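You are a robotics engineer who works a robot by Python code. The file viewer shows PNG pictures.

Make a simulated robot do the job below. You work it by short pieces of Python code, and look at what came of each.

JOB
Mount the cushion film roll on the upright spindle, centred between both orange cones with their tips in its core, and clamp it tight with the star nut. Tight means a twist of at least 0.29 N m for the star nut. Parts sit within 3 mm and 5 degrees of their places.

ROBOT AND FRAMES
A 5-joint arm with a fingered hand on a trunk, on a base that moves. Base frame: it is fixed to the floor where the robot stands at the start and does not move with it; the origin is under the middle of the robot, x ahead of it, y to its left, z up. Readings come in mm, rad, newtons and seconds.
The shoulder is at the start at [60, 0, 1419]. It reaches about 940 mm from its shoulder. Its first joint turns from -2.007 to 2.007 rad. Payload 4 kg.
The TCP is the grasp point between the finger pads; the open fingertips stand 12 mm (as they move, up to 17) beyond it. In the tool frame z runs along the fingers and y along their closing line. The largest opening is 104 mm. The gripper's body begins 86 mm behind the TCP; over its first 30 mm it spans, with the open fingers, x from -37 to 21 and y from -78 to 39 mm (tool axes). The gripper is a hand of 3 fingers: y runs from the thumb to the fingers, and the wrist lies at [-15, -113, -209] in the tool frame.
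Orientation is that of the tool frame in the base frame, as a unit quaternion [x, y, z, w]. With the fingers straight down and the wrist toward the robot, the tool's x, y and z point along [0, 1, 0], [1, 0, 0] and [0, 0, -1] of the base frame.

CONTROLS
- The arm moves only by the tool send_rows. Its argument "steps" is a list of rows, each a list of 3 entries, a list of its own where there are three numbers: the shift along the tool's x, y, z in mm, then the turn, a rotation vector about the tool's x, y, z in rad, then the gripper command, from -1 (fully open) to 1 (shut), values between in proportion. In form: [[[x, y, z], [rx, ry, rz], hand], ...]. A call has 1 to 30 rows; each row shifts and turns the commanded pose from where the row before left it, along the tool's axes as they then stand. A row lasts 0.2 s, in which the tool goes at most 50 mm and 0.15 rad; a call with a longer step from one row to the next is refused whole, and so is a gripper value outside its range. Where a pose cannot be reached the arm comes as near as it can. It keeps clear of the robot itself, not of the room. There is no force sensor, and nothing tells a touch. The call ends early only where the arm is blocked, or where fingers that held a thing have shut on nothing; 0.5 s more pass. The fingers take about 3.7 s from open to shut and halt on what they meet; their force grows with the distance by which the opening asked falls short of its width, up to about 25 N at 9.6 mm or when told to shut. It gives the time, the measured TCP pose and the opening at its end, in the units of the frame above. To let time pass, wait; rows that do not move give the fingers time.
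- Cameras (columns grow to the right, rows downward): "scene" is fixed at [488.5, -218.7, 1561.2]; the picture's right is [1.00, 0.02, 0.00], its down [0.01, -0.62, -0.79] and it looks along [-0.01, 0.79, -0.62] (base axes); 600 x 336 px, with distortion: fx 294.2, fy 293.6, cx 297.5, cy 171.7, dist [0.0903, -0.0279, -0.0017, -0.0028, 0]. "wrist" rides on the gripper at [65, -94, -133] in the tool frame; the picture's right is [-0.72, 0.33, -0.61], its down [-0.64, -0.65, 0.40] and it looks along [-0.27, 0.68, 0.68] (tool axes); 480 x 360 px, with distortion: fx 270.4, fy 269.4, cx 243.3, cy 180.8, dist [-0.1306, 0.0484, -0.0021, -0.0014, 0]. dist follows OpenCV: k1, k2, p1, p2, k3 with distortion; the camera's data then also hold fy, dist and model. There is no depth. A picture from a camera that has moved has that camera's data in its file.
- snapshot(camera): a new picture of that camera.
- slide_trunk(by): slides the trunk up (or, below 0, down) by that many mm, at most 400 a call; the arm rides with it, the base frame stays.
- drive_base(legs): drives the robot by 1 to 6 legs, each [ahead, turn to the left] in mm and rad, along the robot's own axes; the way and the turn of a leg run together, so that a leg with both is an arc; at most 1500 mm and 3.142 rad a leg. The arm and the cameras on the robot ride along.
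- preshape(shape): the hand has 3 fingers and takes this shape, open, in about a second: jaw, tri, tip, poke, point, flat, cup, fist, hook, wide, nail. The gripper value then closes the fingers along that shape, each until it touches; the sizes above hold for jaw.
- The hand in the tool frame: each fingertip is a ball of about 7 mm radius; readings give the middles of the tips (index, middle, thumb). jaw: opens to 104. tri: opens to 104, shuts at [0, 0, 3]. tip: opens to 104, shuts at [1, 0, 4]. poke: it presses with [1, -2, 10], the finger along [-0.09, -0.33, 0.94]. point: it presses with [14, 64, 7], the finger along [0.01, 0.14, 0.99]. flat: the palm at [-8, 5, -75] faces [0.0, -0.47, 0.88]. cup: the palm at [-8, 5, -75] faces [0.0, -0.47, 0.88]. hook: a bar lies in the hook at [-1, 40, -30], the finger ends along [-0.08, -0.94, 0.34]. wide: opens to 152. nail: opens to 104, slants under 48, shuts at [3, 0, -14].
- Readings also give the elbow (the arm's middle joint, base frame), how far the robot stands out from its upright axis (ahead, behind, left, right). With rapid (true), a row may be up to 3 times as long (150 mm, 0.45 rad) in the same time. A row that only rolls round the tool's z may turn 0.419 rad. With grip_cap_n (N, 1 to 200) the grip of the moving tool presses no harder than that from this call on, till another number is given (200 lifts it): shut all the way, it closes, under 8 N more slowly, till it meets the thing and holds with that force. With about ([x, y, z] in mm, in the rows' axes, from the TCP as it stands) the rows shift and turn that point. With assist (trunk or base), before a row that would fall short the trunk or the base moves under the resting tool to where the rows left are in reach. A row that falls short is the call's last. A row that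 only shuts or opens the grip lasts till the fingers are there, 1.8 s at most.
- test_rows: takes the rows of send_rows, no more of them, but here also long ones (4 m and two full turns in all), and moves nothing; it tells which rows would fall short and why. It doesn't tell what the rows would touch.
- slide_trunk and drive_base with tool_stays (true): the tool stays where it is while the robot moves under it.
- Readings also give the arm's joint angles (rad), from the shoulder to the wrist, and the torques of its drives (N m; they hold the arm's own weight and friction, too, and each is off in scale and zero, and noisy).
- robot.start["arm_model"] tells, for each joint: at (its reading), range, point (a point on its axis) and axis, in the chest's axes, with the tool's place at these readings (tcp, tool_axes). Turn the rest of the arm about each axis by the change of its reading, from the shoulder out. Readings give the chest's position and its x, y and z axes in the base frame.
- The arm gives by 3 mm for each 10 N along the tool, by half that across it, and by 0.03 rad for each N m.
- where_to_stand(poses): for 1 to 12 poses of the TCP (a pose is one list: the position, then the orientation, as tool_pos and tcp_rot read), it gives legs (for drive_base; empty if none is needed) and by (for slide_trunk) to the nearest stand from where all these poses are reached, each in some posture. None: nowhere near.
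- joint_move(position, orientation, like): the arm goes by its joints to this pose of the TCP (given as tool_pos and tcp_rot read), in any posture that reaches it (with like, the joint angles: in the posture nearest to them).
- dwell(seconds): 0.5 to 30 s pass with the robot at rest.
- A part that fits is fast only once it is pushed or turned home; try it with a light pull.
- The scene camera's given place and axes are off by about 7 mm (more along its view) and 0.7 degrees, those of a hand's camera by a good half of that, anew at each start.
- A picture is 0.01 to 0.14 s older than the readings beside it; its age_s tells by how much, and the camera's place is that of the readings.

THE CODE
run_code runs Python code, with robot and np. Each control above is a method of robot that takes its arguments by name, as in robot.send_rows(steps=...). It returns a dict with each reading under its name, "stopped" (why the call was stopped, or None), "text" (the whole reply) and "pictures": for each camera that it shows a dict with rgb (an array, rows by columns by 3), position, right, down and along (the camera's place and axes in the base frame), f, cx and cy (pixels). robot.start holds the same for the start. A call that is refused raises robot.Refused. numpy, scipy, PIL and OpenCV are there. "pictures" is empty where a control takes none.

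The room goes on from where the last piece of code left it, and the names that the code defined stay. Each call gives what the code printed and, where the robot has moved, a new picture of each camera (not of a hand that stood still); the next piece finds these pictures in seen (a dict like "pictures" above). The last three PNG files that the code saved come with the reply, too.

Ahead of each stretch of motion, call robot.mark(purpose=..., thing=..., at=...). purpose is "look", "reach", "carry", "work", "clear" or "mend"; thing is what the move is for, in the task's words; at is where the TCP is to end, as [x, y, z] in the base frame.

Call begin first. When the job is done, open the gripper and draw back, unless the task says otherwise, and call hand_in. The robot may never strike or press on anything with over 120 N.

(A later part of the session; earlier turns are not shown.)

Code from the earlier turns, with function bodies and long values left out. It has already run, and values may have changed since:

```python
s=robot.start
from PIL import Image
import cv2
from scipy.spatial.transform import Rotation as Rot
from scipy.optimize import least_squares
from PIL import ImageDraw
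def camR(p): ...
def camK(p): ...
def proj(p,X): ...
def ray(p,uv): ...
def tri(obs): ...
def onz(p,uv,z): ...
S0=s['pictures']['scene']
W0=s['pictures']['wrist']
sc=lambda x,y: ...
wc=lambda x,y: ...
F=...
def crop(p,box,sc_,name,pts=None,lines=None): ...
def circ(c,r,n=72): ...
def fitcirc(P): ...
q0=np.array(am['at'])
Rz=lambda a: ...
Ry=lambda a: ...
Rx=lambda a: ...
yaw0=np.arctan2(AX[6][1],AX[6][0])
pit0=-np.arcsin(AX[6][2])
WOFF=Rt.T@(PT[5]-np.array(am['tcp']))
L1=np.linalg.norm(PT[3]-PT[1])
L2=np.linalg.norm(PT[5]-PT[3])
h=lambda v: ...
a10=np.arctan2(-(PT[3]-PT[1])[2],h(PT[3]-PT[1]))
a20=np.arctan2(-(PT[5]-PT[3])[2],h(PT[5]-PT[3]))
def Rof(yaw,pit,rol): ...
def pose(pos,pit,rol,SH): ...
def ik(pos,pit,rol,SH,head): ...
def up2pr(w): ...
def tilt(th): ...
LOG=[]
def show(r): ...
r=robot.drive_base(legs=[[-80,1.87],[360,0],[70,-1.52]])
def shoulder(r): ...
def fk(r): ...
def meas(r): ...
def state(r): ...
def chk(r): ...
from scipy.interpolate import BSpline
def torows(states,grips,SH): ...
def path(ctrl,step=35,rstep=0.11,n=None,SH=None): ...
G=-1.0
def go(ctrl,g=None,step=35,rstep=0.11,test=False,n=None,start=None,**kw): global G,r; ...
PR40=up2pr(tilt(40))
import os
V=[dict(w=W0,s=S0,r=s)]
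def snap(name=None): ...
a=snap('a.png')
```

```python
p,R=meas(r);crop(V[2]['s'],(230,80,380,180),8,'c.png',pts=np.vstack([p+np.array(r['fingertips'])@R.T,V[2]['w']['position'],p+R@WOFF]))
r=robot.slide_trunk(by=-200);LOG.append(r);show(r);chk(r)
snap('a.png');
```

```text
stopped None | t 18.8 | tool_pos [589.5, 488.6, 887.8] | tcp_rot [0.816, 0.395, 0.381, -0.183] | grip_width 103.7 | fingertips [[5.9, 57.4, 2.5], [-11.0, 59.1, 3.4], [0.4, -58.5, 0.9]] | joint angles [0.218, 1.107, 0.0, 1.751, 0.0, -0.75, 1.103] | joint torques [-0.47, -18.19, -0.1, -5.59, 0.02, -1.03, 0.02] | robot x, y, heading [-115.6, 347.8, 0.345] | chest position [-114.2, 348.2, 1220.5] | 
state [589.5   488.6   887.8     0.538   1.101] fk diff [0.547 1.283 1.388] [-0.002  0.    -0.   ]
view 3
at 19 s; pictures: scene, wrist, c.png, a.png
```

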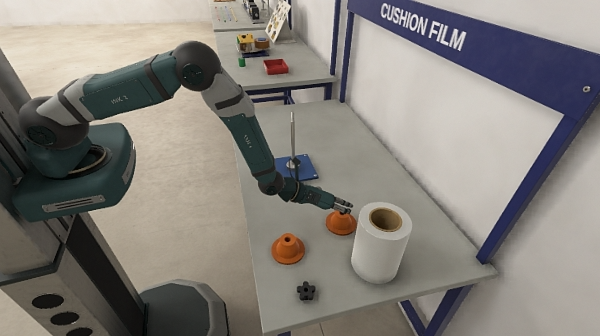

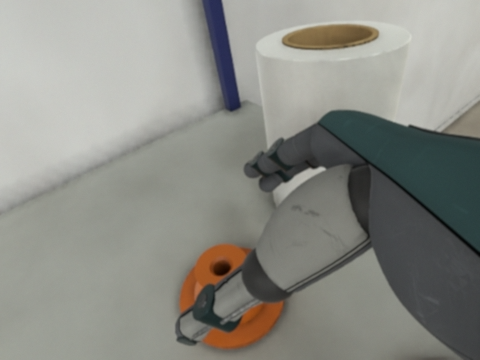

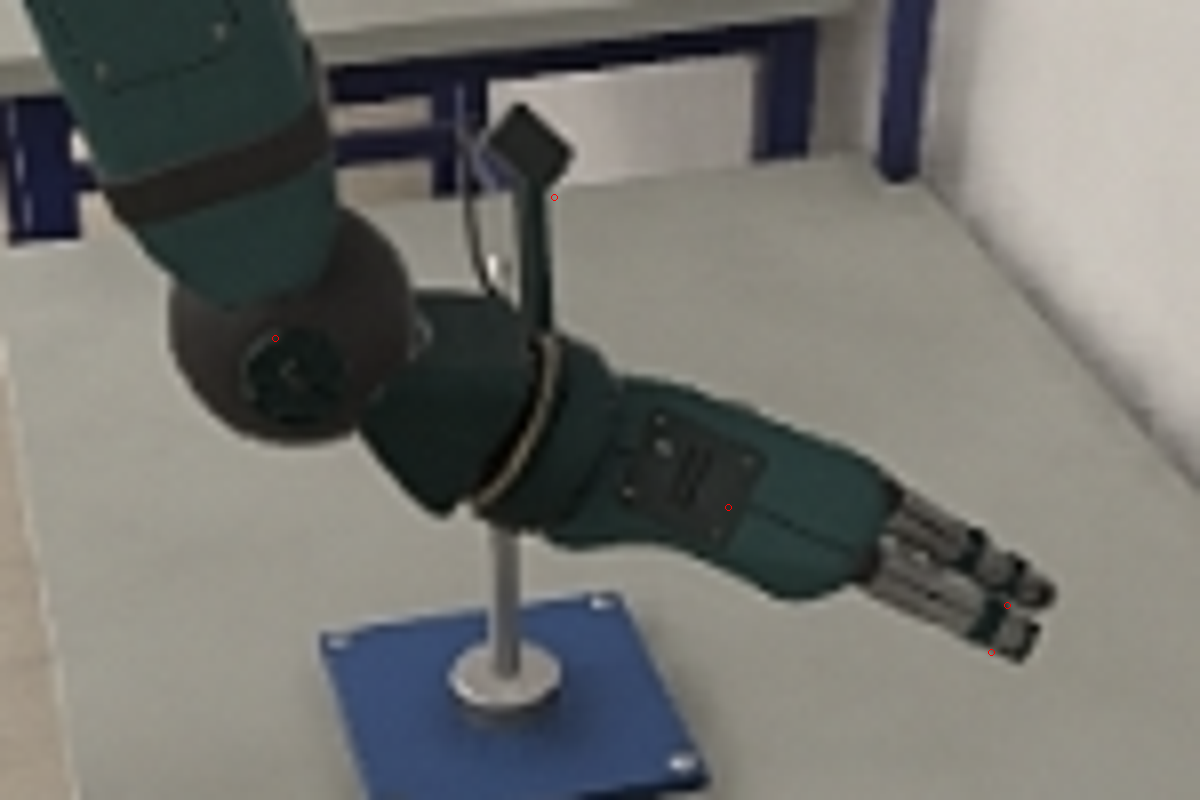

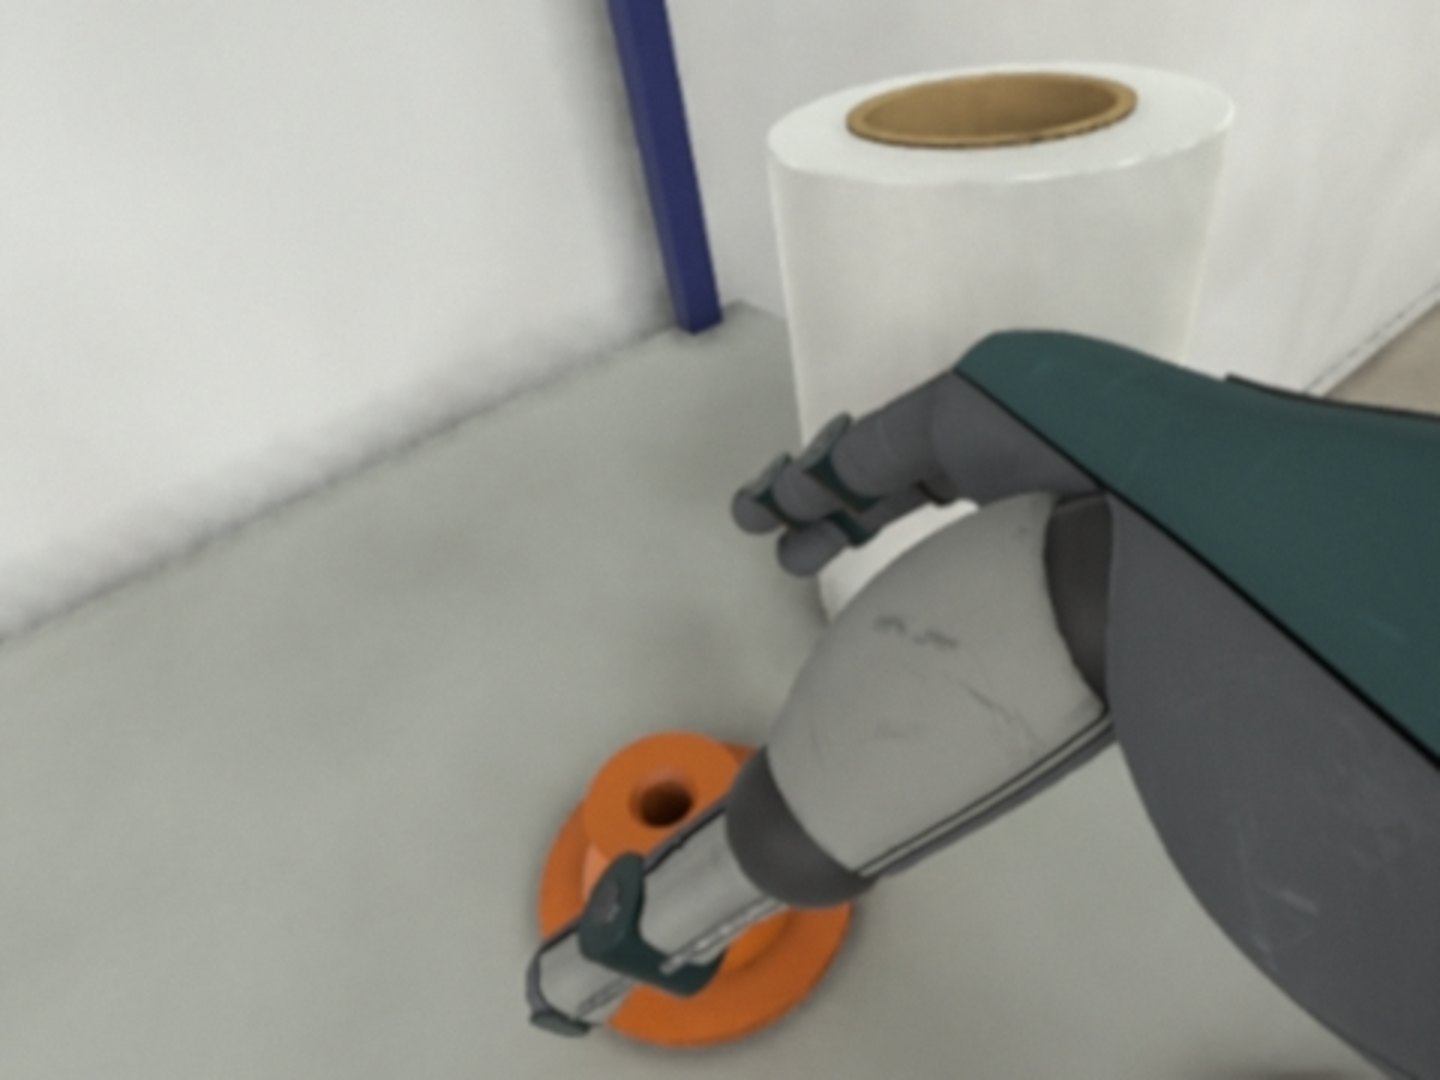

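```python
from scipy.ndimage import map_coordinates, gaussian_filter
from matplotlib.path import Path as MP
```

```text
Traceback (most recent call last):
  File "code10", line 3, in <module>
    from matplotlib.path import Path as MP
ModuleNotFoundError: No module named 'matplotlib'
at 19 s; pictures: none, as the robot has not moved
```

```python
from scipy.ndimage import map_coordinates, gaussian_filter
P={};PRI={}
def par(k,v,sig=None):
    P[k]=np.atleast_1d(np.array(v,float))
    if sig is not None: PRI[k]=(P[k].copy(),np.broadcast_to(np.array(sig,float),P[k].shape).copy())
par('he',np.zeros(6),[3,3,4,.006,.006,.006]);par('sc',np.zeros(6),[5,5,9,.01,.01,.01])
def rv(v): return cv2.Rodrigues(np.array(v,float))[0]
def cam(key,P=P):
    c,i=key;p=dict(V[i][c])
    if 'Rc' not in V[i][c]: V[i][c]['Rc']=camR(p)
    Rc=V[i][c]['Rc'];d=P['he' if c=='w' else 'sc'];pos=p['position']+Rc.T@d[:3];Rc=rv(d[3:])@Rc
    if c=='w' and f'v{i}' in P:
        e=P[f'v{i}'];t=np.array(V[i]['r']['tool_pos']);E=rv(e[3:]);pos=t+e[:3]+E@(pos-t);Rc=Rc@E.T
    p.update(position=pos,right=Rc[0],down=Rc[1],along=Rc[2]);return p
def addview(i): par(f'v{i}',np.zeros(6),[.5,.5,.5,.0015,.0015,.0015])
for i in range(1,4): addview(i)
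par('v0',np.zeros(6),[3,3,.5,.0015,.0015,.005])
PO=[]
def pt(name,key,uv,sig=.6): PO.append((name,key,np.array(uv),sig))
for k,(a,b) in F.items():
    if k.startswith('corn') or k=='collar': continue
    par('p_'+k,tri([(S0,a),(W0,b)])[0]);pt('p_'+k,('s',0),a,.4);pt('p_'+k,('w',0),b)
pt('p_cone1',('w',1),wc(969,1020));pt('p_nut',('w',1),wc(1177,1052));pt('p_boltFL',('w',1),wc(289,869));pt('p_boltFR',('w',1),wc(391,677))
pt('p_cone2',('w',2),wc(755,1019));pt('p_cone2',('w',3),wc(661,797))
c12=lambda x,y:(260+(x+.5)/12-.5,100+(y+.5)/12-.5)
par('p_boltBR',[500,950,748]);pt('p_boltBR',('w',1),wc(152,612));pt('p_boltBR',('s',0),c12(543,662),.4)
par('p_sign',[1100,400,1300]);pt('p_sign',('w',0),wc(1149,239));pt('p_sign',('w',1),wc(1212,100));pt('p_sign',('s',0),(586,89),1)
par('p_sptop',[448,848,1026]);pt('p_sptop',('w',1),wc(223,252));pt('p_sptop',('s',0),c12(388,148),.7)
EO=[]
def resid(Q,free):
    out=[];cams={}
    def gc(k):
        if k not in cams: cams[k]=cam(k,Q)
        return cams[k]
    for name,key,uv,sig in PO: out.append((proj(gc(key),Q[name])[0]-uv)/sig)
    for e in EO: out.append(eres(e,Q,gc(e['key'])))
    for k in free:
        if k in PRI: out.append((Q[k]-PRI[k][0])/PRI[k][1])
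    return np.concatenate(out)
SD={}
def solve(free=None):
    free=free or list(P);idx=np.cumsum([0]+[len(P[k]) for k in free])
    def un(x):
        Q=dict(P);Q.update({k:x[idx[j]:idx[j+1]] for j,k in enumerate(free)});return Q
    res=least_squares(lambda x:resid(un(x),free),np.concatenate([P[k] for k in free]),x_scale='jac',max_nfev=12)
    P.update({k:v.copy() for k,v in un(res.x).items()});C=np.sqrt(np.abs(np.diag(np.linalg.pinv(res.jac.T@res.jac,rcond=1e-15))))
    SD.update({k:C[idx[j]:idx[j+1]] for j,k in enumerate(free)});return res
res=solve();print(res.cost,len(res.fun))
for k in P: print(k,P[k],SD[k])
```

```text
3.801647936679178 82
he [ 2.971  1.941  2.118 -0.    -0.003 -0.001] [2.421 2.274 3.321 0.004 0.004 0.004]
sc [-2.336  2.76  -4.052  0.002  0.004  0.   ] [4.101 3.951 5.189 0.004 0.004 0.005]
v1 [ 0.059  0.037 -0.018  0.    -0.     0.   ] [0.488 0.492 0.483 0.001 0.001 0.001]
v2 [ 0.028  0.067  0.011  0.    -0.     0.   ] [0.487 0.471 0.498 0.001 0.001 0.001]
v3 [-0.106 -0.027 -0.074 -0.     0.     0.   ] [0.489 0.47  0.495 0.001 0.001 0.001]
v0 [ 1.485 -1.8    0.094 -0.    -0.    -0.002] [1.963 2.168 0.488 0.001 0.001 0.003]
p_cone1 [439.16  384.638 805.64 ] [2.874 2.157 3.403]
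p_cone2 [624.575 505.157 805.97 ] [2.983 2.463 3.895]
p_nut [498.44  233.195 774.637] [3.047 2.036 3.647]
p_boltFL [388.642 725.568 762.125] [3.177 3.52  4.292]
p_boltFR [539.229 768.162 761.911] [3.67  4.106 4.54 ]
p_boltBR [495.919 918.668 763.676] [4.223 5.881 5.664]
p_sign [1037.158  362.325 1311.582] [5.705 3.427 3.824]
p_sptop [ 442.027  822.096 1031.601] [4.311 4.802 3.446]
at 19 s; pictures: none, as the robot has not moved
```

```python
par('tz',747.);par('cs',[55,7,41,25.5,59],[5,4,5,5,8]);par('c1',[439,384.6]);par('c2',[624.6,505.2])
par('rs',[70,200,43,38,1.0],[5,20,4,4,1.5]);par('ro',[714,341]);par('sp',[442,822]);par('ss',[31,35,8.5,243,6,285,10],[3,8,1,10,1,10,3])
def prof(kind,Q):
    if kind=='cone':
        a=Q['cs'];return np.array([[0,0],[a[0],0],[a[0],a[1]],[a[2],a[1]],[a[3],a[4]],[0,a[4]]])
    if kind=='roll':
        a=Q['rs'];return np.array([[0,a[4]],[a[0],a[4]],[a[0],a[1]-a[4]],[a[2],a[1]-a[4]],[a[2],a[1]],[a[3],a[1]],[0,a[1]]])
    if kind=='sp':
        a=Q['ss'];return np.array([[0,a[6]],[a[0],a[6]],[a[0],a[1]],[a[2],a[1]],[a[2],a[3]],[a[4],a[3]],[a[4],a[5]],[0,a[5]]])
OB={'c1':('cone',lambda Q:(np.r_[Q['c1'],Q['tz']],np.eye(3))),'c2':('cone',lambda Q:(np.r_[Q['c2'],Q['tz']],np.eye(3))),
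    'ro':('roll',lambda Q:(np.r_[Q['ro'],Q['tz']],np.eye(3))),'sp':('sp',lambda Q:(np.r_[Q['sp'],Q['tz']],np.eye(3)))}
def mpts(ob,Q,I,T,TH):
    kind,f=OB[ob];o,R=f(Q);pr=prof(kind,Q);rz=pr[I]*(1-T[:,None])+pr[np.minimum(I+1,len(pr)-1)]*T[:,None]
    return o+np.c_[rz[:,0]*np.cos(TH),rz[:,0]*np.sin(TH),rz[:,1]]@R.T
def eres(e,Q,c):
    d=((proj(c,mpts(e['ob'],Q,e['I'],e['T'],e['TH']))-e['uv'])*e['n']).sum(1)
    return np.sign(d)*np.sqrt(np.log1p((d/.5)**2))*.5/e['sig']
def inside(ob,X,m=0.25):
    kind,f=OB[ob];o,R=f(P);pr=prof(kind,P);L=(X-o)@R;rr=np.hypot(L[...,0],L[...,1]);z=L[...,2];out=np.zeros(z.shape,bool)
    for (r0,z0),(r1,z1) in zip(pr[:-1],pr[1:]):
        if z1>z0+1e-6: out|=(z>z0)&(z<z1-.02)&(rr<r0+(r1-r0)*(z-z0)/(z1-z0)-m)
    return out
HOPEN=[(1440,395),(1230,360),(1060,315),(985,318),(940,360),(850,395),(760,450),(718,500),(735,545),(770,555),(790,590),(840,585),(800,640),(755,735),(715,785),(640,838),(600,845),(565,905),(512,960),(518,1030),(590,1052),(640,1000),(700,1010),(745,945),(800,922),(850,915),(1095,755),(1130,860),(1240,990),(1380,1080),(1440,1080)]
def polymask(poly,shape=(360,480),k=3):
    m=np.zeros(shape,np.uint8);cv2.fillPoly(m,[np.round(np.array(poly)/k).astype(np.int32)],1);return m
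def sample(ob,key,circles,sils,occ=(),mask=None,sp_=3.):
    c=cam(key);kind,f=OB[ob];o,R=f(P);pr=prof(kind,P);cl=(c['position']-o)@R;ppm=c['f']/np.linalg.norm(cl);I=[];T=[];TH=[];K=[]
    for i in circles:
        n=max(8,int(2*np.pi*pr[i,0]*ppm/sp_));I+=[i]*n;T+=[0]*n;TH+=list(np.arange(n)*2*np.pi/n);K+=[0]*n
    for i in sils:
        (r0,z0),(r1,z1)=pr[i],pr[i+1];rc=r0+(r1-r0)*(cl[2]-z0)/(z1-z0);x=rc/np.hypot(*cl[:2])
        if abs(x)<1:
            n=max(2,int((z1-z0)*ppm/sp_))
            for sg in (1,-1): I+=[i]*n;T+=list(np.linspace(.1,.9,n));TH+=[np.arctan2(cl[1],cl[0])+sg*np.arccos(x)]*n;K+=[1]*n
    I,T,TH,K=map(np.array,(I,T,TH,K));T=T.astype(float);X=mpts(ob,P,I,T,TH);uv=proj(c,X);t=proj(c,mpts(ob,P,I,T+.001*K,TH+.001*(1-K)))-uv
    n=np.c_[t[:,1],-t[:,0]];n/=np.linalg.norm(n,axis=1)[:,None];H,W=c['rgb'].shape[:2]
    d=c['position']-X;D=np.linalg.norm(d,axis=1);d/=D[:,None];ss=np.r_[np.arange(.7,30,.7),np.arange(30,400,2.)]
    Y=X[:,None]+d[:,None]*np.minimum(ss[None],D[:,None])[...,None]
    ok=(uv[:,0]>4)&(uv[:,0]<W-5)&(uv[:,1]>4)&(uv[:,1]<H-5)&(-d@c['along']>.5)
    for b in (ob,)+tuple(occ): ok&=~inside(b,Y).any(1)
    if mask is not None: ok&=mask[np.clip(uv[:,1].round().astype(int),0,H-1),np.clip(uv[:,0].round().astype(int),0,W-1)]==0
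    return dict(ob=ob,key=key,I=I[ok],T=T[ok],TH=TH[ok],uv0=uv[ok],n=n[ok])
def edges(ob,key,circles,sils,occ=(),mask=None,rng=3,thr=5,sig=.7,sp_=3.):
    e=sample(ob,key,circles,sils,occ,mask,sp_);im=V[key[1]][key[0]]['rgb'].astype(float);im=gaussian_filter(im,(.5,.5,0))
    ss=np.arange(-rng-.5,rng+.51,.1);n=e['n'];t=np.c_[-n[:,1],n[:,0]];pr=0
    for o in (-1,0,1):
        U=(e['uv0']+o*t)[:,None]+n[:,None]*ss[None,:,None];pr=pr+np.stack([map_coordinates(im[...,k],[U[...,1],U[...,0]],order=3,mode='nearest') for k in range(3)],-1)/3
    g=np.linalg.norm(pr[:,10:]-pr[:,:-10],axis=2);j=g.argmax(1);ok=(g.max(1)>thr)&(j>0)&(j<g.shape[1]-1)
    e['uv']=e['uv0']+n*ss[5:-5][j][:,None];e={k:(v[ok] if isinstance(v,np.ndarray) else v) for k,v in e.items()};e['sig']=sig;return e
def draw(key,box,k,name,es=None):
    c=cam(key);im=crop(c,box,k,name);d=ImageDraw.Draw(im);T=lambda uv:((uv[0]-box[0]+.5)*k-.5,(uv[1]-box[1]+.5)*k-.5)
    for e in (EO if es is None else es):
        if e['key']!=key or len(e['I'])==0: continue
        for u in e.get('uv',[]): x,y=T(u);d.ellipse([x-1,y-1,x+1,y+1],fill=(255,0,255))
        for u in proj(c,mpts(e['ob'],P,e['I'],e['T'],e['TH'])): x,y=T(u);d.ellipse([x-1,y-1,x+1,y+1],fill=(0,255,0))
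    im.save(name)
MO=polymask(HOPEN)
CE=([1,2,4],[3]);RE=([1,2,3,4],[1]);SE=([2,6],[3,5])
SPECS=[('c1',('s',0),*CE),('c2',('s',0),*CE,('ro',)),('ro',('s',0),[2,4,5],[1]),('sp',('s',0),*SE)]
for i,obs in [(0,'c1 c2 ro sp'),(1,'c1 c2 sp'),(2,'c2 ro'),(3,'c2 ro')]:
    for ob in obs.split(): SPECS.append((ob,('w',i),*{'c':CE,'r':RE,'s':SE}[ob[0]],(),MO))
for rng in (6,3,1.5):
    EO[:]=[edges(*a,rng=rng) for a in SPECS];res=solve();print(res.cost,len(res.fun))
for k in P: print(k,P[k],SD[k])
draw(('w',3),(140,0,440,360),3.5,'a.png');draw(('w',0),(0,0,300,260),4,'b.png');draw(('s',0),(250,100,430,300),6,'c.png')
```

```text
330.85998291926666 1291
215.64845572461365 1417
153.21220321182807 1427
he [ 2.998  0.209  2.38   0.002 -0.006 -0.003] [1.639 1.55  2.883 0.001 0.002 0.002]
sc [-3.546  5.062 -2.975  0.     0.003  0.001] [3.048 2.43  3.217 0.002 0.003 0.002]
v1 [ 0.251  0.162 -0.076 -0.    -0.001  0.   ] [0.475 0.476 0.449 0.001 0.001 0.001]
v2 [ 0.058 -0.056  0.222 -0.001 -0.001  0.   ] [0.438 0.416 0.475 0.001 0.001 0.001]
v3 [-0.285  0.021 -0.172  0.     0.002  0.   ] [0.423 0.411 0.477 0.001 0.001 0.001]
v0 [ 0.391 -3.148  0.061  0.001  0.     0.001] [1.165 1.554 0.467 0.001 0.001 0.002]
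p_cone1 [439.322 384.343 806.69 ] [2.349 1.485 2.662]
p_cone2 [624.473 504.119 807.409] [2.551 1.444 2.787]
p_nut [498.305 232.654 775.608] [2.393 1.465 2.744]
p_boltFL [388.829 724.695 764.552] [2.616 2.122 2.976]
p_boltFR [538.93  766.492 764.5  ] [3.016 2.367 3.107]
p_boltBR [496.391 916.042 766.505] [3.458 3.414 3.801]
p_sign [1034.549  360.25  1312.117] [3.725 2.276 2.722]
p_sptop [ 441.92   819.814 1033.446] [3.75  3.259 2.801]
tz [753.329] [2.572]
cs [56.728  0.152 40.007 24.856 52.888] [0.211 0.281 0.377 0.176 0.379]
c1 [440.187 383.425] [2.226 1.333]
c2 [625.206 503.799] [2.437 1.38 ]
rs [ 70.507 199.88   43.776  44.309   0.663] [0.248 0.816 0.237 0.554 0.156]
ro [713.171 339.778] [2.504 1.294]
sp [443.163 820.689] [2.665 1.981]
ss [ 30.325  28.039   7.831 242.871   5.526 278.588  10.   ] [0.263 1.025 0.111 9.999 0.244 1.129 3.   ]
at 19 s; pictures: a.png, b.png, c.png
```

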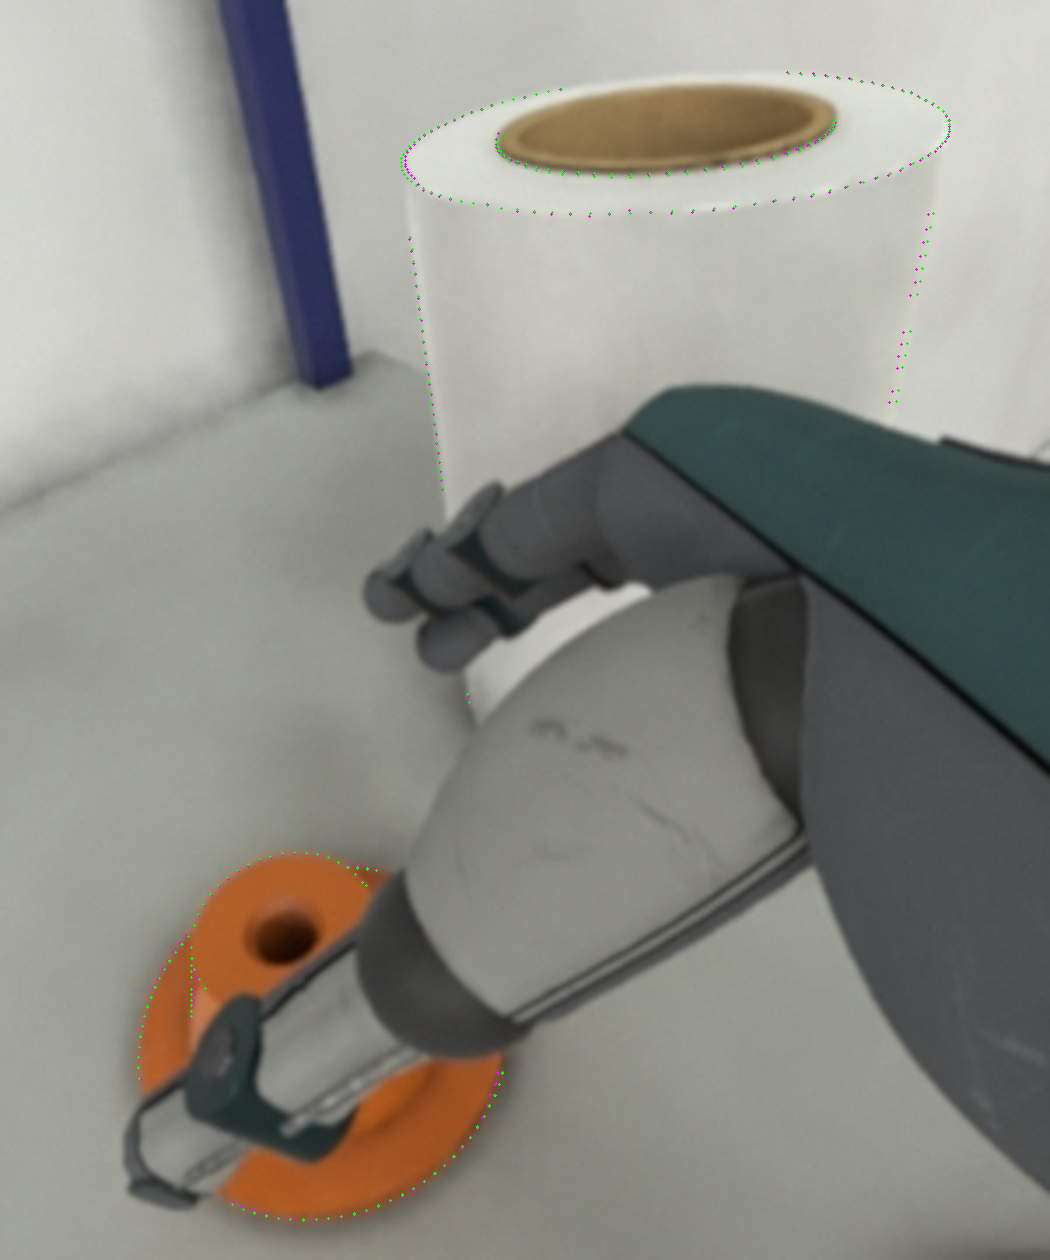

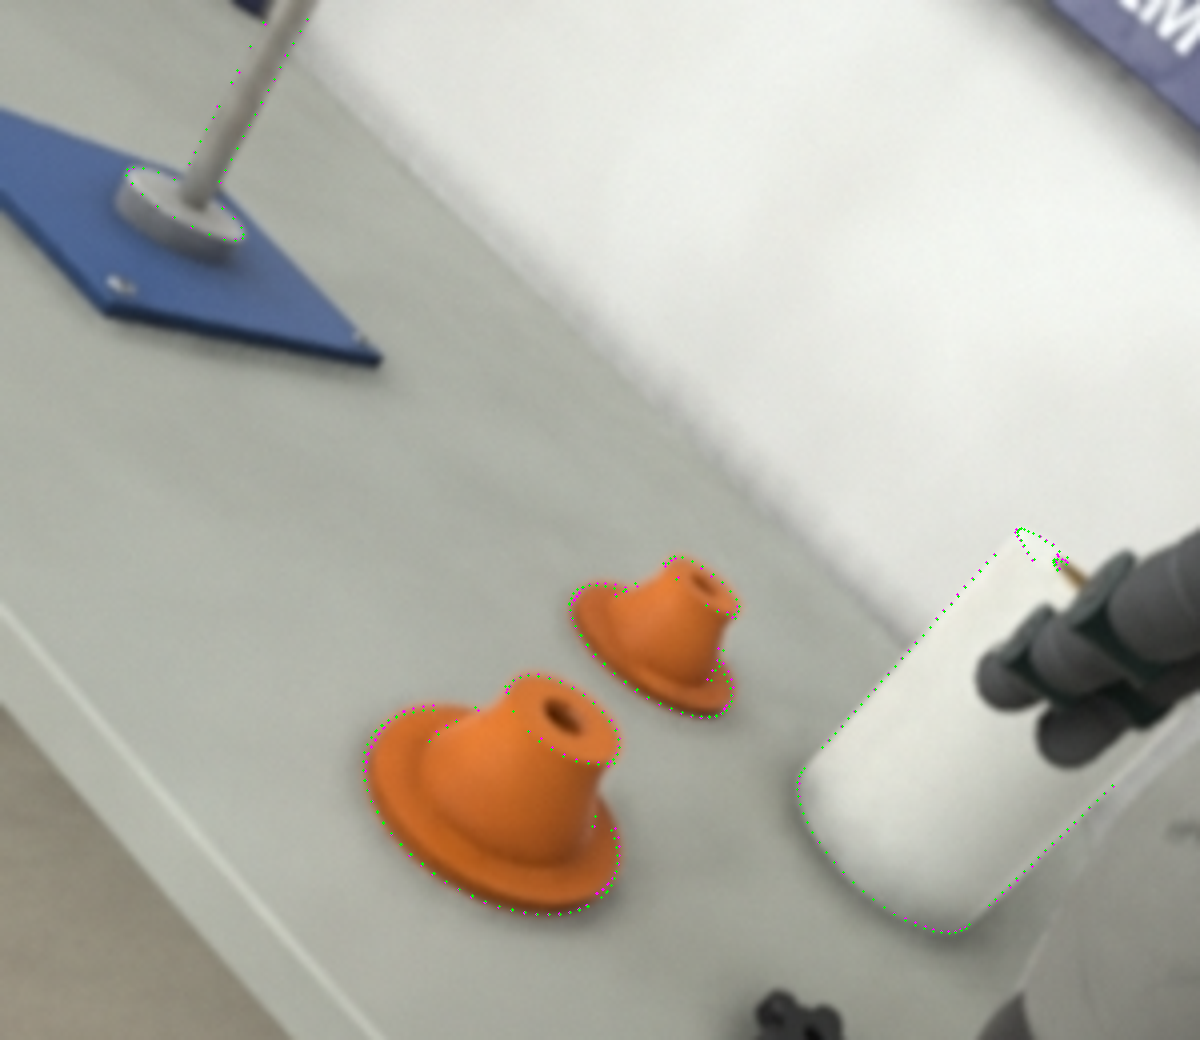

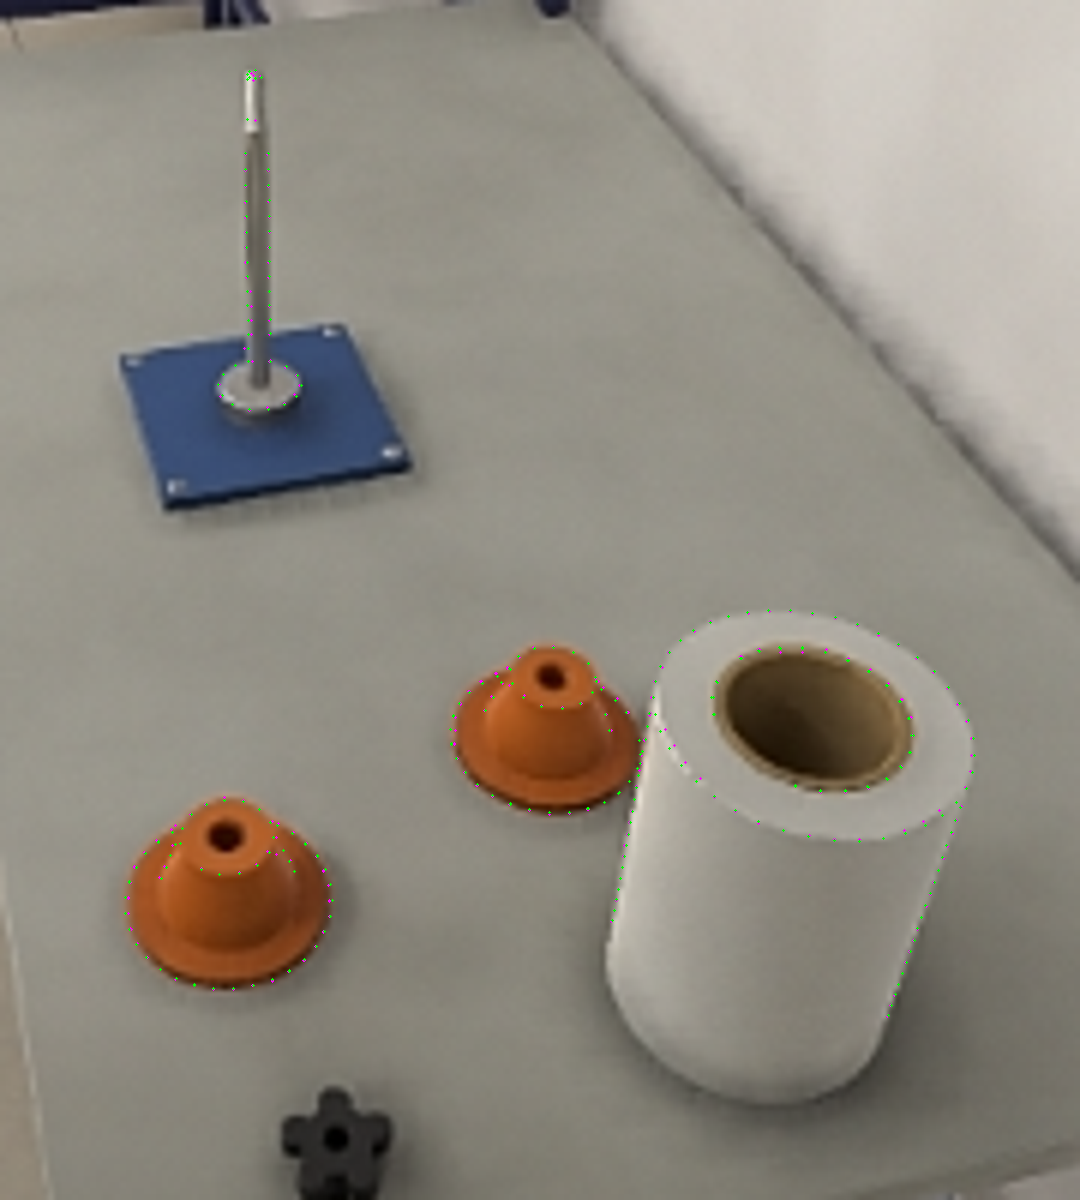

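```python
_sample=sample
def sample(ob,key,circles,sils,occ=(),mask=None,sp_=3.):
    e=_sample(ob,key,[abs(i) for i in circles],sils,occ,mask,sp_);o,R=OB[ob][1](P);cl=(cam(key)['position']-o)@R;pr=prof(OB[ob][0],P)
    near=cl[0]*np.cos(e['TH'])+cl[1]*np.sin(e['TH'])>pr[e['I'],0];ok=np.ones(len(near),bool)
    for i in circles:
        if i<0: ok&=~((e['I']==-i)&(e['T']==0)&near)
    return {k:(v[ok] if isinstance(v,np.ndarray) else v) for k,v in e.items()}
par('tz',750.);par('cs',[55,6,41,25,56],[5,4,5,5,8]);par('rs',[70,202,43.3,38,1.0],[5,20,4,1,1.5]);par('ss',[30,31,8,241,6,282,10],[3,8,1,10,1,10,3])
CE=([1,-2,4],[3]);RE=([1,2,3,-4],[1]);SE=([2,6],[3,5])
SPECS=[('c1',('s',0),*CE),('c2',('s',0),*CE,('ro',)),('ro',('s',0),[2,4],[1]),('sp',('s',0),*SE)]
for i,obs in [(0,'c1 c2 ro sp'),(1,'c1 c2 sp'),(2,'c2 ro'),(3,'c2 ro')]:
    for ob in obs.split(): SPECS.append((ob,('w',i),*{'c':CE,'r':RE,'s':SE}[ob[0]],(),MO))
for rng in (3,2,1.5):
    EO[:]=[edges(*a,rng=rng) for a in SPECS];res=solve();print(res.cost,len(res.fun))
for k in P: print(k,P[k],SD[k])
c=cam(('w',1));d=ray(c,wc(219,341));print('shoulder',c['position']+d*np.linalg.norm(P['sp']-c['position'][:2])/np.linalg.norm(d[:2]))
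def wire(ob):
    o,R=OB[ob][1](P);return [o+circ([0,0,z],r_)@R.T for r_,z in prof(OB[ob][0],P) if r_>0]
crop(cam(('w',0)),(80,125,200,240),9,'a.png',lines=wire('c1')+wire('c2'))
crop(cam(('w',3)),(245,0,425,80),7,'b.png',lines=wire('ro')[-1:])
p,R=meas(r);crop(cam(('s',3)),(230,130,380,250),8,'c.png',pts=np.vstack([p+np.array(r['fingertips'])@R.T,V[3]['w']['position'],p+R@WOFF]));
```

```text
140.22583564260265 1185
106.0447322876126 1193
86.1523408786022 1183
he [ 2.997  0.87   2.254  0.    -0.007 -0.004] [1.632 1.56  2.892 0.001 0.002 0.002]
sc [-3.918  3.999 -2.919  0.001  0.003  0.   ] [3.097 2.521 3.25  0.002 0.003 0.003]
v1 [ 0.15   0.022  0.103 -0.    -0.001  0.   ] [0.475 0.476 0.45  0.001 0.001 0.001]
v2 [-0.155  0.02  -0.011 -0.     0.     0.   ] [0.438 0.415 0.476 0.001 0.001 0.001]
v3 [ 0.064  0.05  -0.105  0.     0.001 -0.   ] [0.423 0.41  0.477 0.001 0.001 0.001]
v0 [-0.719 -2.133  0.038  0.001  0.    -0.001] [1.202 1.563 0.467 0.001 0.001 0.002]
p_cone1 [438.409 384.625 807.277] [2.358 1.482 2.669]
p_cone2 [623.759 504.225 808.251] [2.553 1.44  2.8  ]
p_nut [497.356 233.147 775.978] [2.406 1.465 2.752]
p_boltFL [388.123 724.031 765.704] [2.621 2.113 2.999]
p_boltFR [538.119 765.844 765.595] [3.023 2.361 3.133]
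p_boltBR [495.665 914.967 767.784] [3.469 3.418 3.843]
p_sign [1033.326  359.608 1312.636] [3.754 2.308 2.726]
p_sptop [ 441.595  819.413 1033.67 ] [3.757 3.256 2.811]
tz [751.792] [2.59]
cs [55.048  6.792 38.902 24.959 55.212] [0.255 0.587 0.387 0.169 0.419]
c1 [439.069 383.842] [2.239 1.336]
c2 [624.141 503.824] [2.443 1.378]
rs [ 70.485 203.304  43.547  38.      2.363] [0.252 0.853 0.252 1.    0.18 ]
ro [712.306 340.046] [2.512 1.294]
sp [442.503 819.915] [2.671 1.975]
ss [ 30.251  30.541   7.811 240.994   5.491 280.392  10.   ] [ 0.261  1.107  0.112 10.     0.242  1.179  3.   ]
shoulder [442.563 819.849 994.472]
at 19 s; pictures: a.png, b.png, c.png
```

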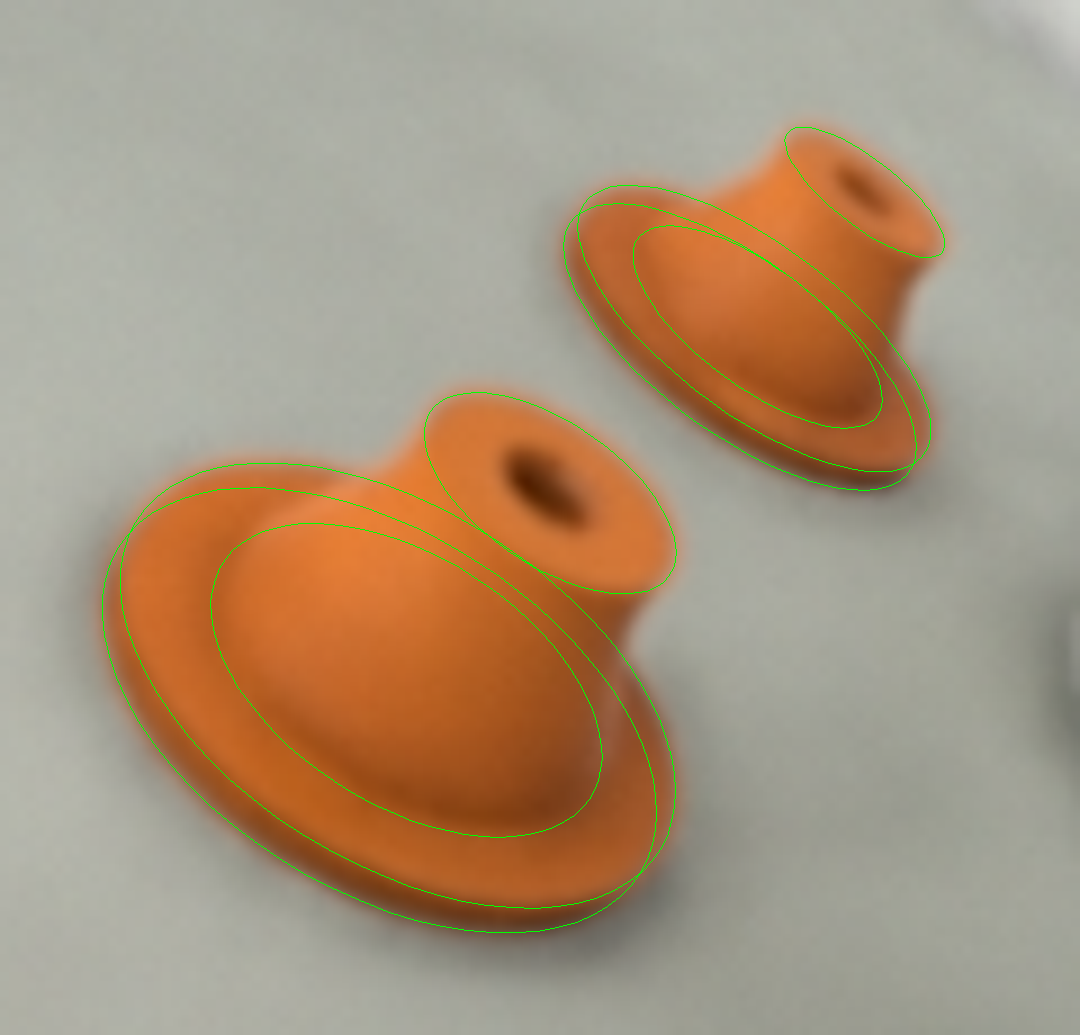

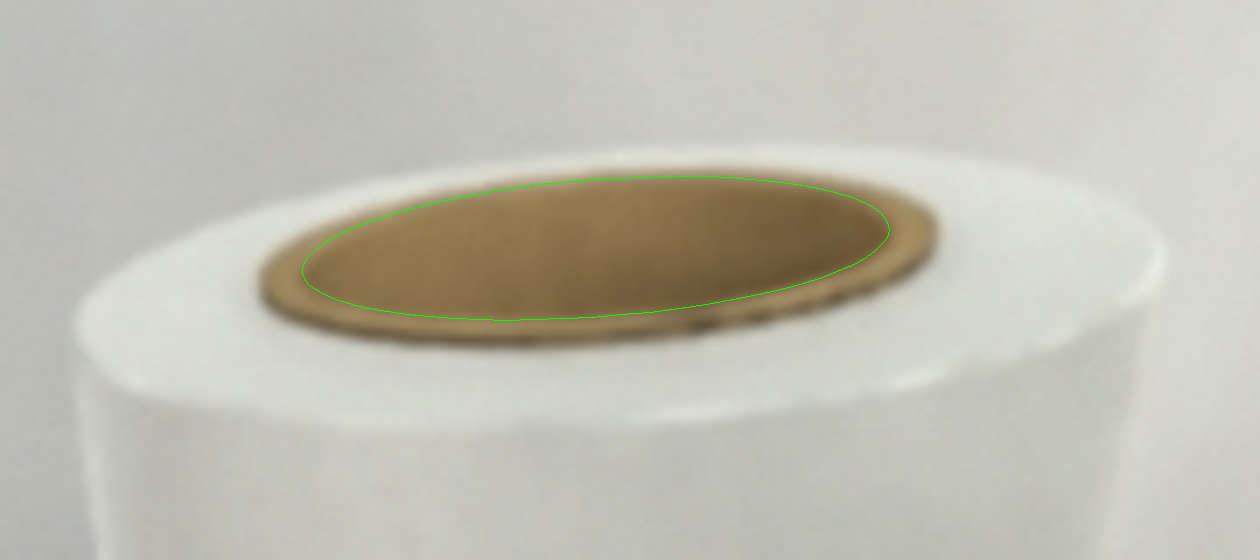

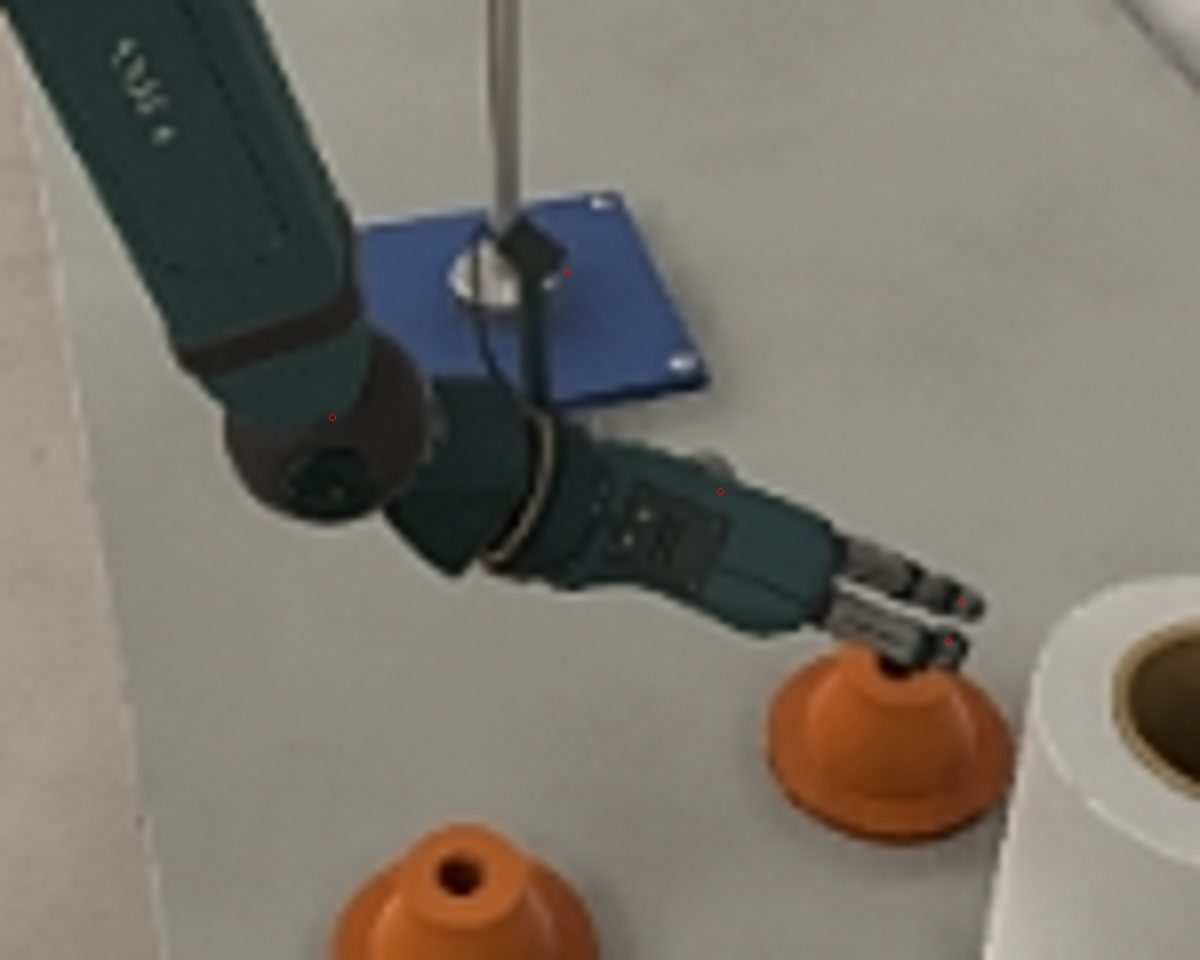

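```python
robot.mark(purpose='reach',thing='lower orange cone',at=[621.5,499.7,789])
go([[617,490,845,*PR40],[621.5,499.7,789,*PR40]],g=-0.75,step=20);snap('a.png');
```

```text
stopped None | t 20.7 | tool_pos [620.9, 499.9, 787.8] | tcp_rot [0.814, 0.398, 0.38, -0.186] | grip_width 90.8 | fingertips [[5.8, 52.6, 4.2], [-11.5, 53.4, 4.3], [0.4, -53.1, 2.6]] | joint angles [0.208, 1.419, 0.0, 1.398, 0.0, -0.709, 1.107] | joint torques [0.12, -20.09, 0.05, -5.55, 0.06, -0.99, -0.02] | robot x, y, heading [-115.6, 347.8, 0.345] | chest position [-114.2, 348.3, 1220.5] | 
state [620.9   499.9   787.8     0.539   1.104] fk diff [-0.914  1.43  -0.568] [-0.003  0.001  0.001]
n 4 err [-0.6    0.2   -1.2   -0.     0.001] []
view 4
at 21 s; pictures: scene, wrist, a.png
```

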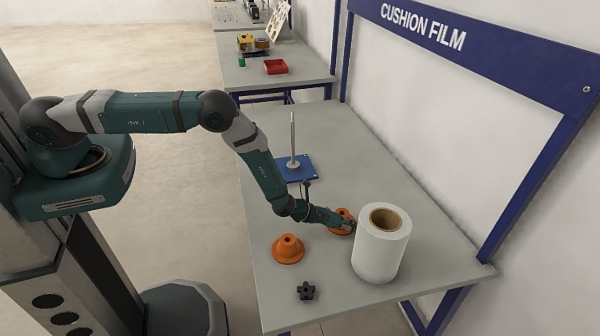

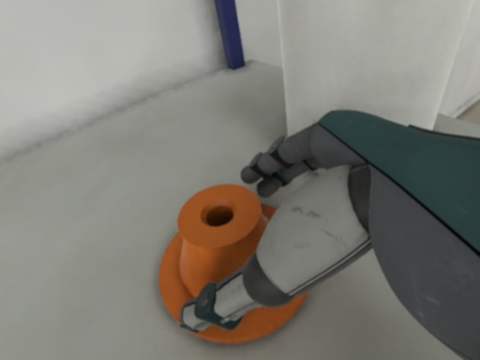

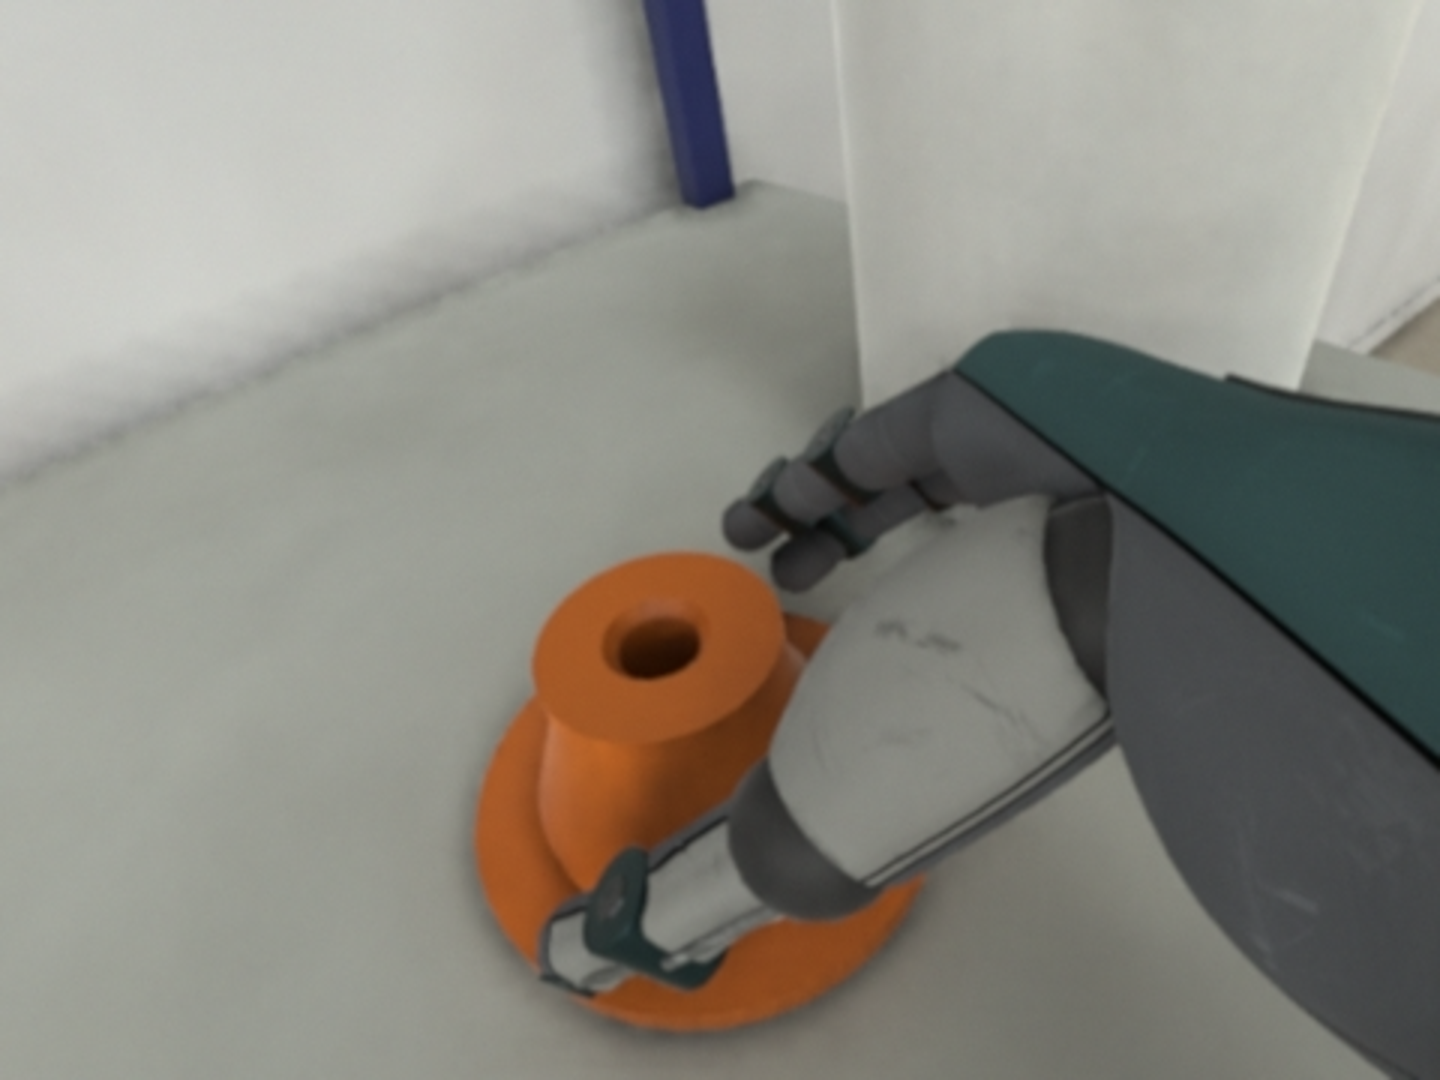

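```python
addview(4)
M4=cv2.dilate(MO,np.ones((5,5),np.uint8))
SPECS+= [('c2',('w',4),*CE,(),M4),('ro',('w',4),[1],[1],(),M4)]
par('p_post',[1050,330,751]);pt('p_post',('w',4),wc(700,208));pt('p_post',('w',3),wc(693,334));pt('p_post',('w',2),wc(735,533),1)
for rng in (3,1.5):
    EO[:]=[edges(*a,rng=rng) for a in SPECS];res=solve();print(res.cost,len(res.fun))
for k in 'he sc v4 tz cs c1 c2 rs ro sp ss p_post'.split(): print(k,P[k],SD[k])
p,R=meas(r);print((p+np.array(r['fingertips'])@R.T-np.r_[P['c2'],P['tz']])@np.c_[R[:,1],np.cross([0,0,1],R[:,1]),[0,0,1]])
crop(cam(('w',4)),(150,140,320,350),6,'a.png',lines=wire('c2')+[circ(np.r_[P['c2'],P['tz']+P['cs'][4]],10)],pts=p+np.array(r['fingertips'])@R.T);
```

```text
149.92639404490455 1428
94.53739200600363 1401
he [ 4.444  1.024  2.349  0.    -0.006 -0.004] [1.51  1.488 2.888 0.001 0.002 0.002]
sc [-3.877  4.335 -0.848  0.     0.003  0.   ] [3.05  2.479 3.004 0.002 0.003 0.003]
v4 [-0.02  -0.544 -0.56  -0.    -0.    -0.   ] [0.347 0.332 0.416 0.001 0.001 0.001]
tz [753.323] [2.476]
cs [54.789  7.112 38.768 24.786 55.168] [0.205 0.481 0.279 0.096 0.347]
c1 [438.735 383.331] [2.212 1.288]
c2 [623.085 503.022] [2.351 1.264]
rs [ 70.205 202.374  43.371  38.      2.364] [0.196 0.676 0.233 1.    0.178]
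ro [711.101 339.963] [2.379 1.268]
sp [441.842 817.93 ] [2.638 1.677]
ss [ 30.158  30.6     7.782 240.982   5.514 279.631  10.   ] [ 0.256  1.069  0.111 10.     0.235  1.022  3.   ]
p_post [1037.256  375.086  752.81 ] [7.388 2.452 3.926]
[[ 52.781   3.138  36.21 ]
 [ 53.581  -7.892  22.882]
 [-52.919  -1.555  33.132]]
at 21 s; pictures: a.png
```

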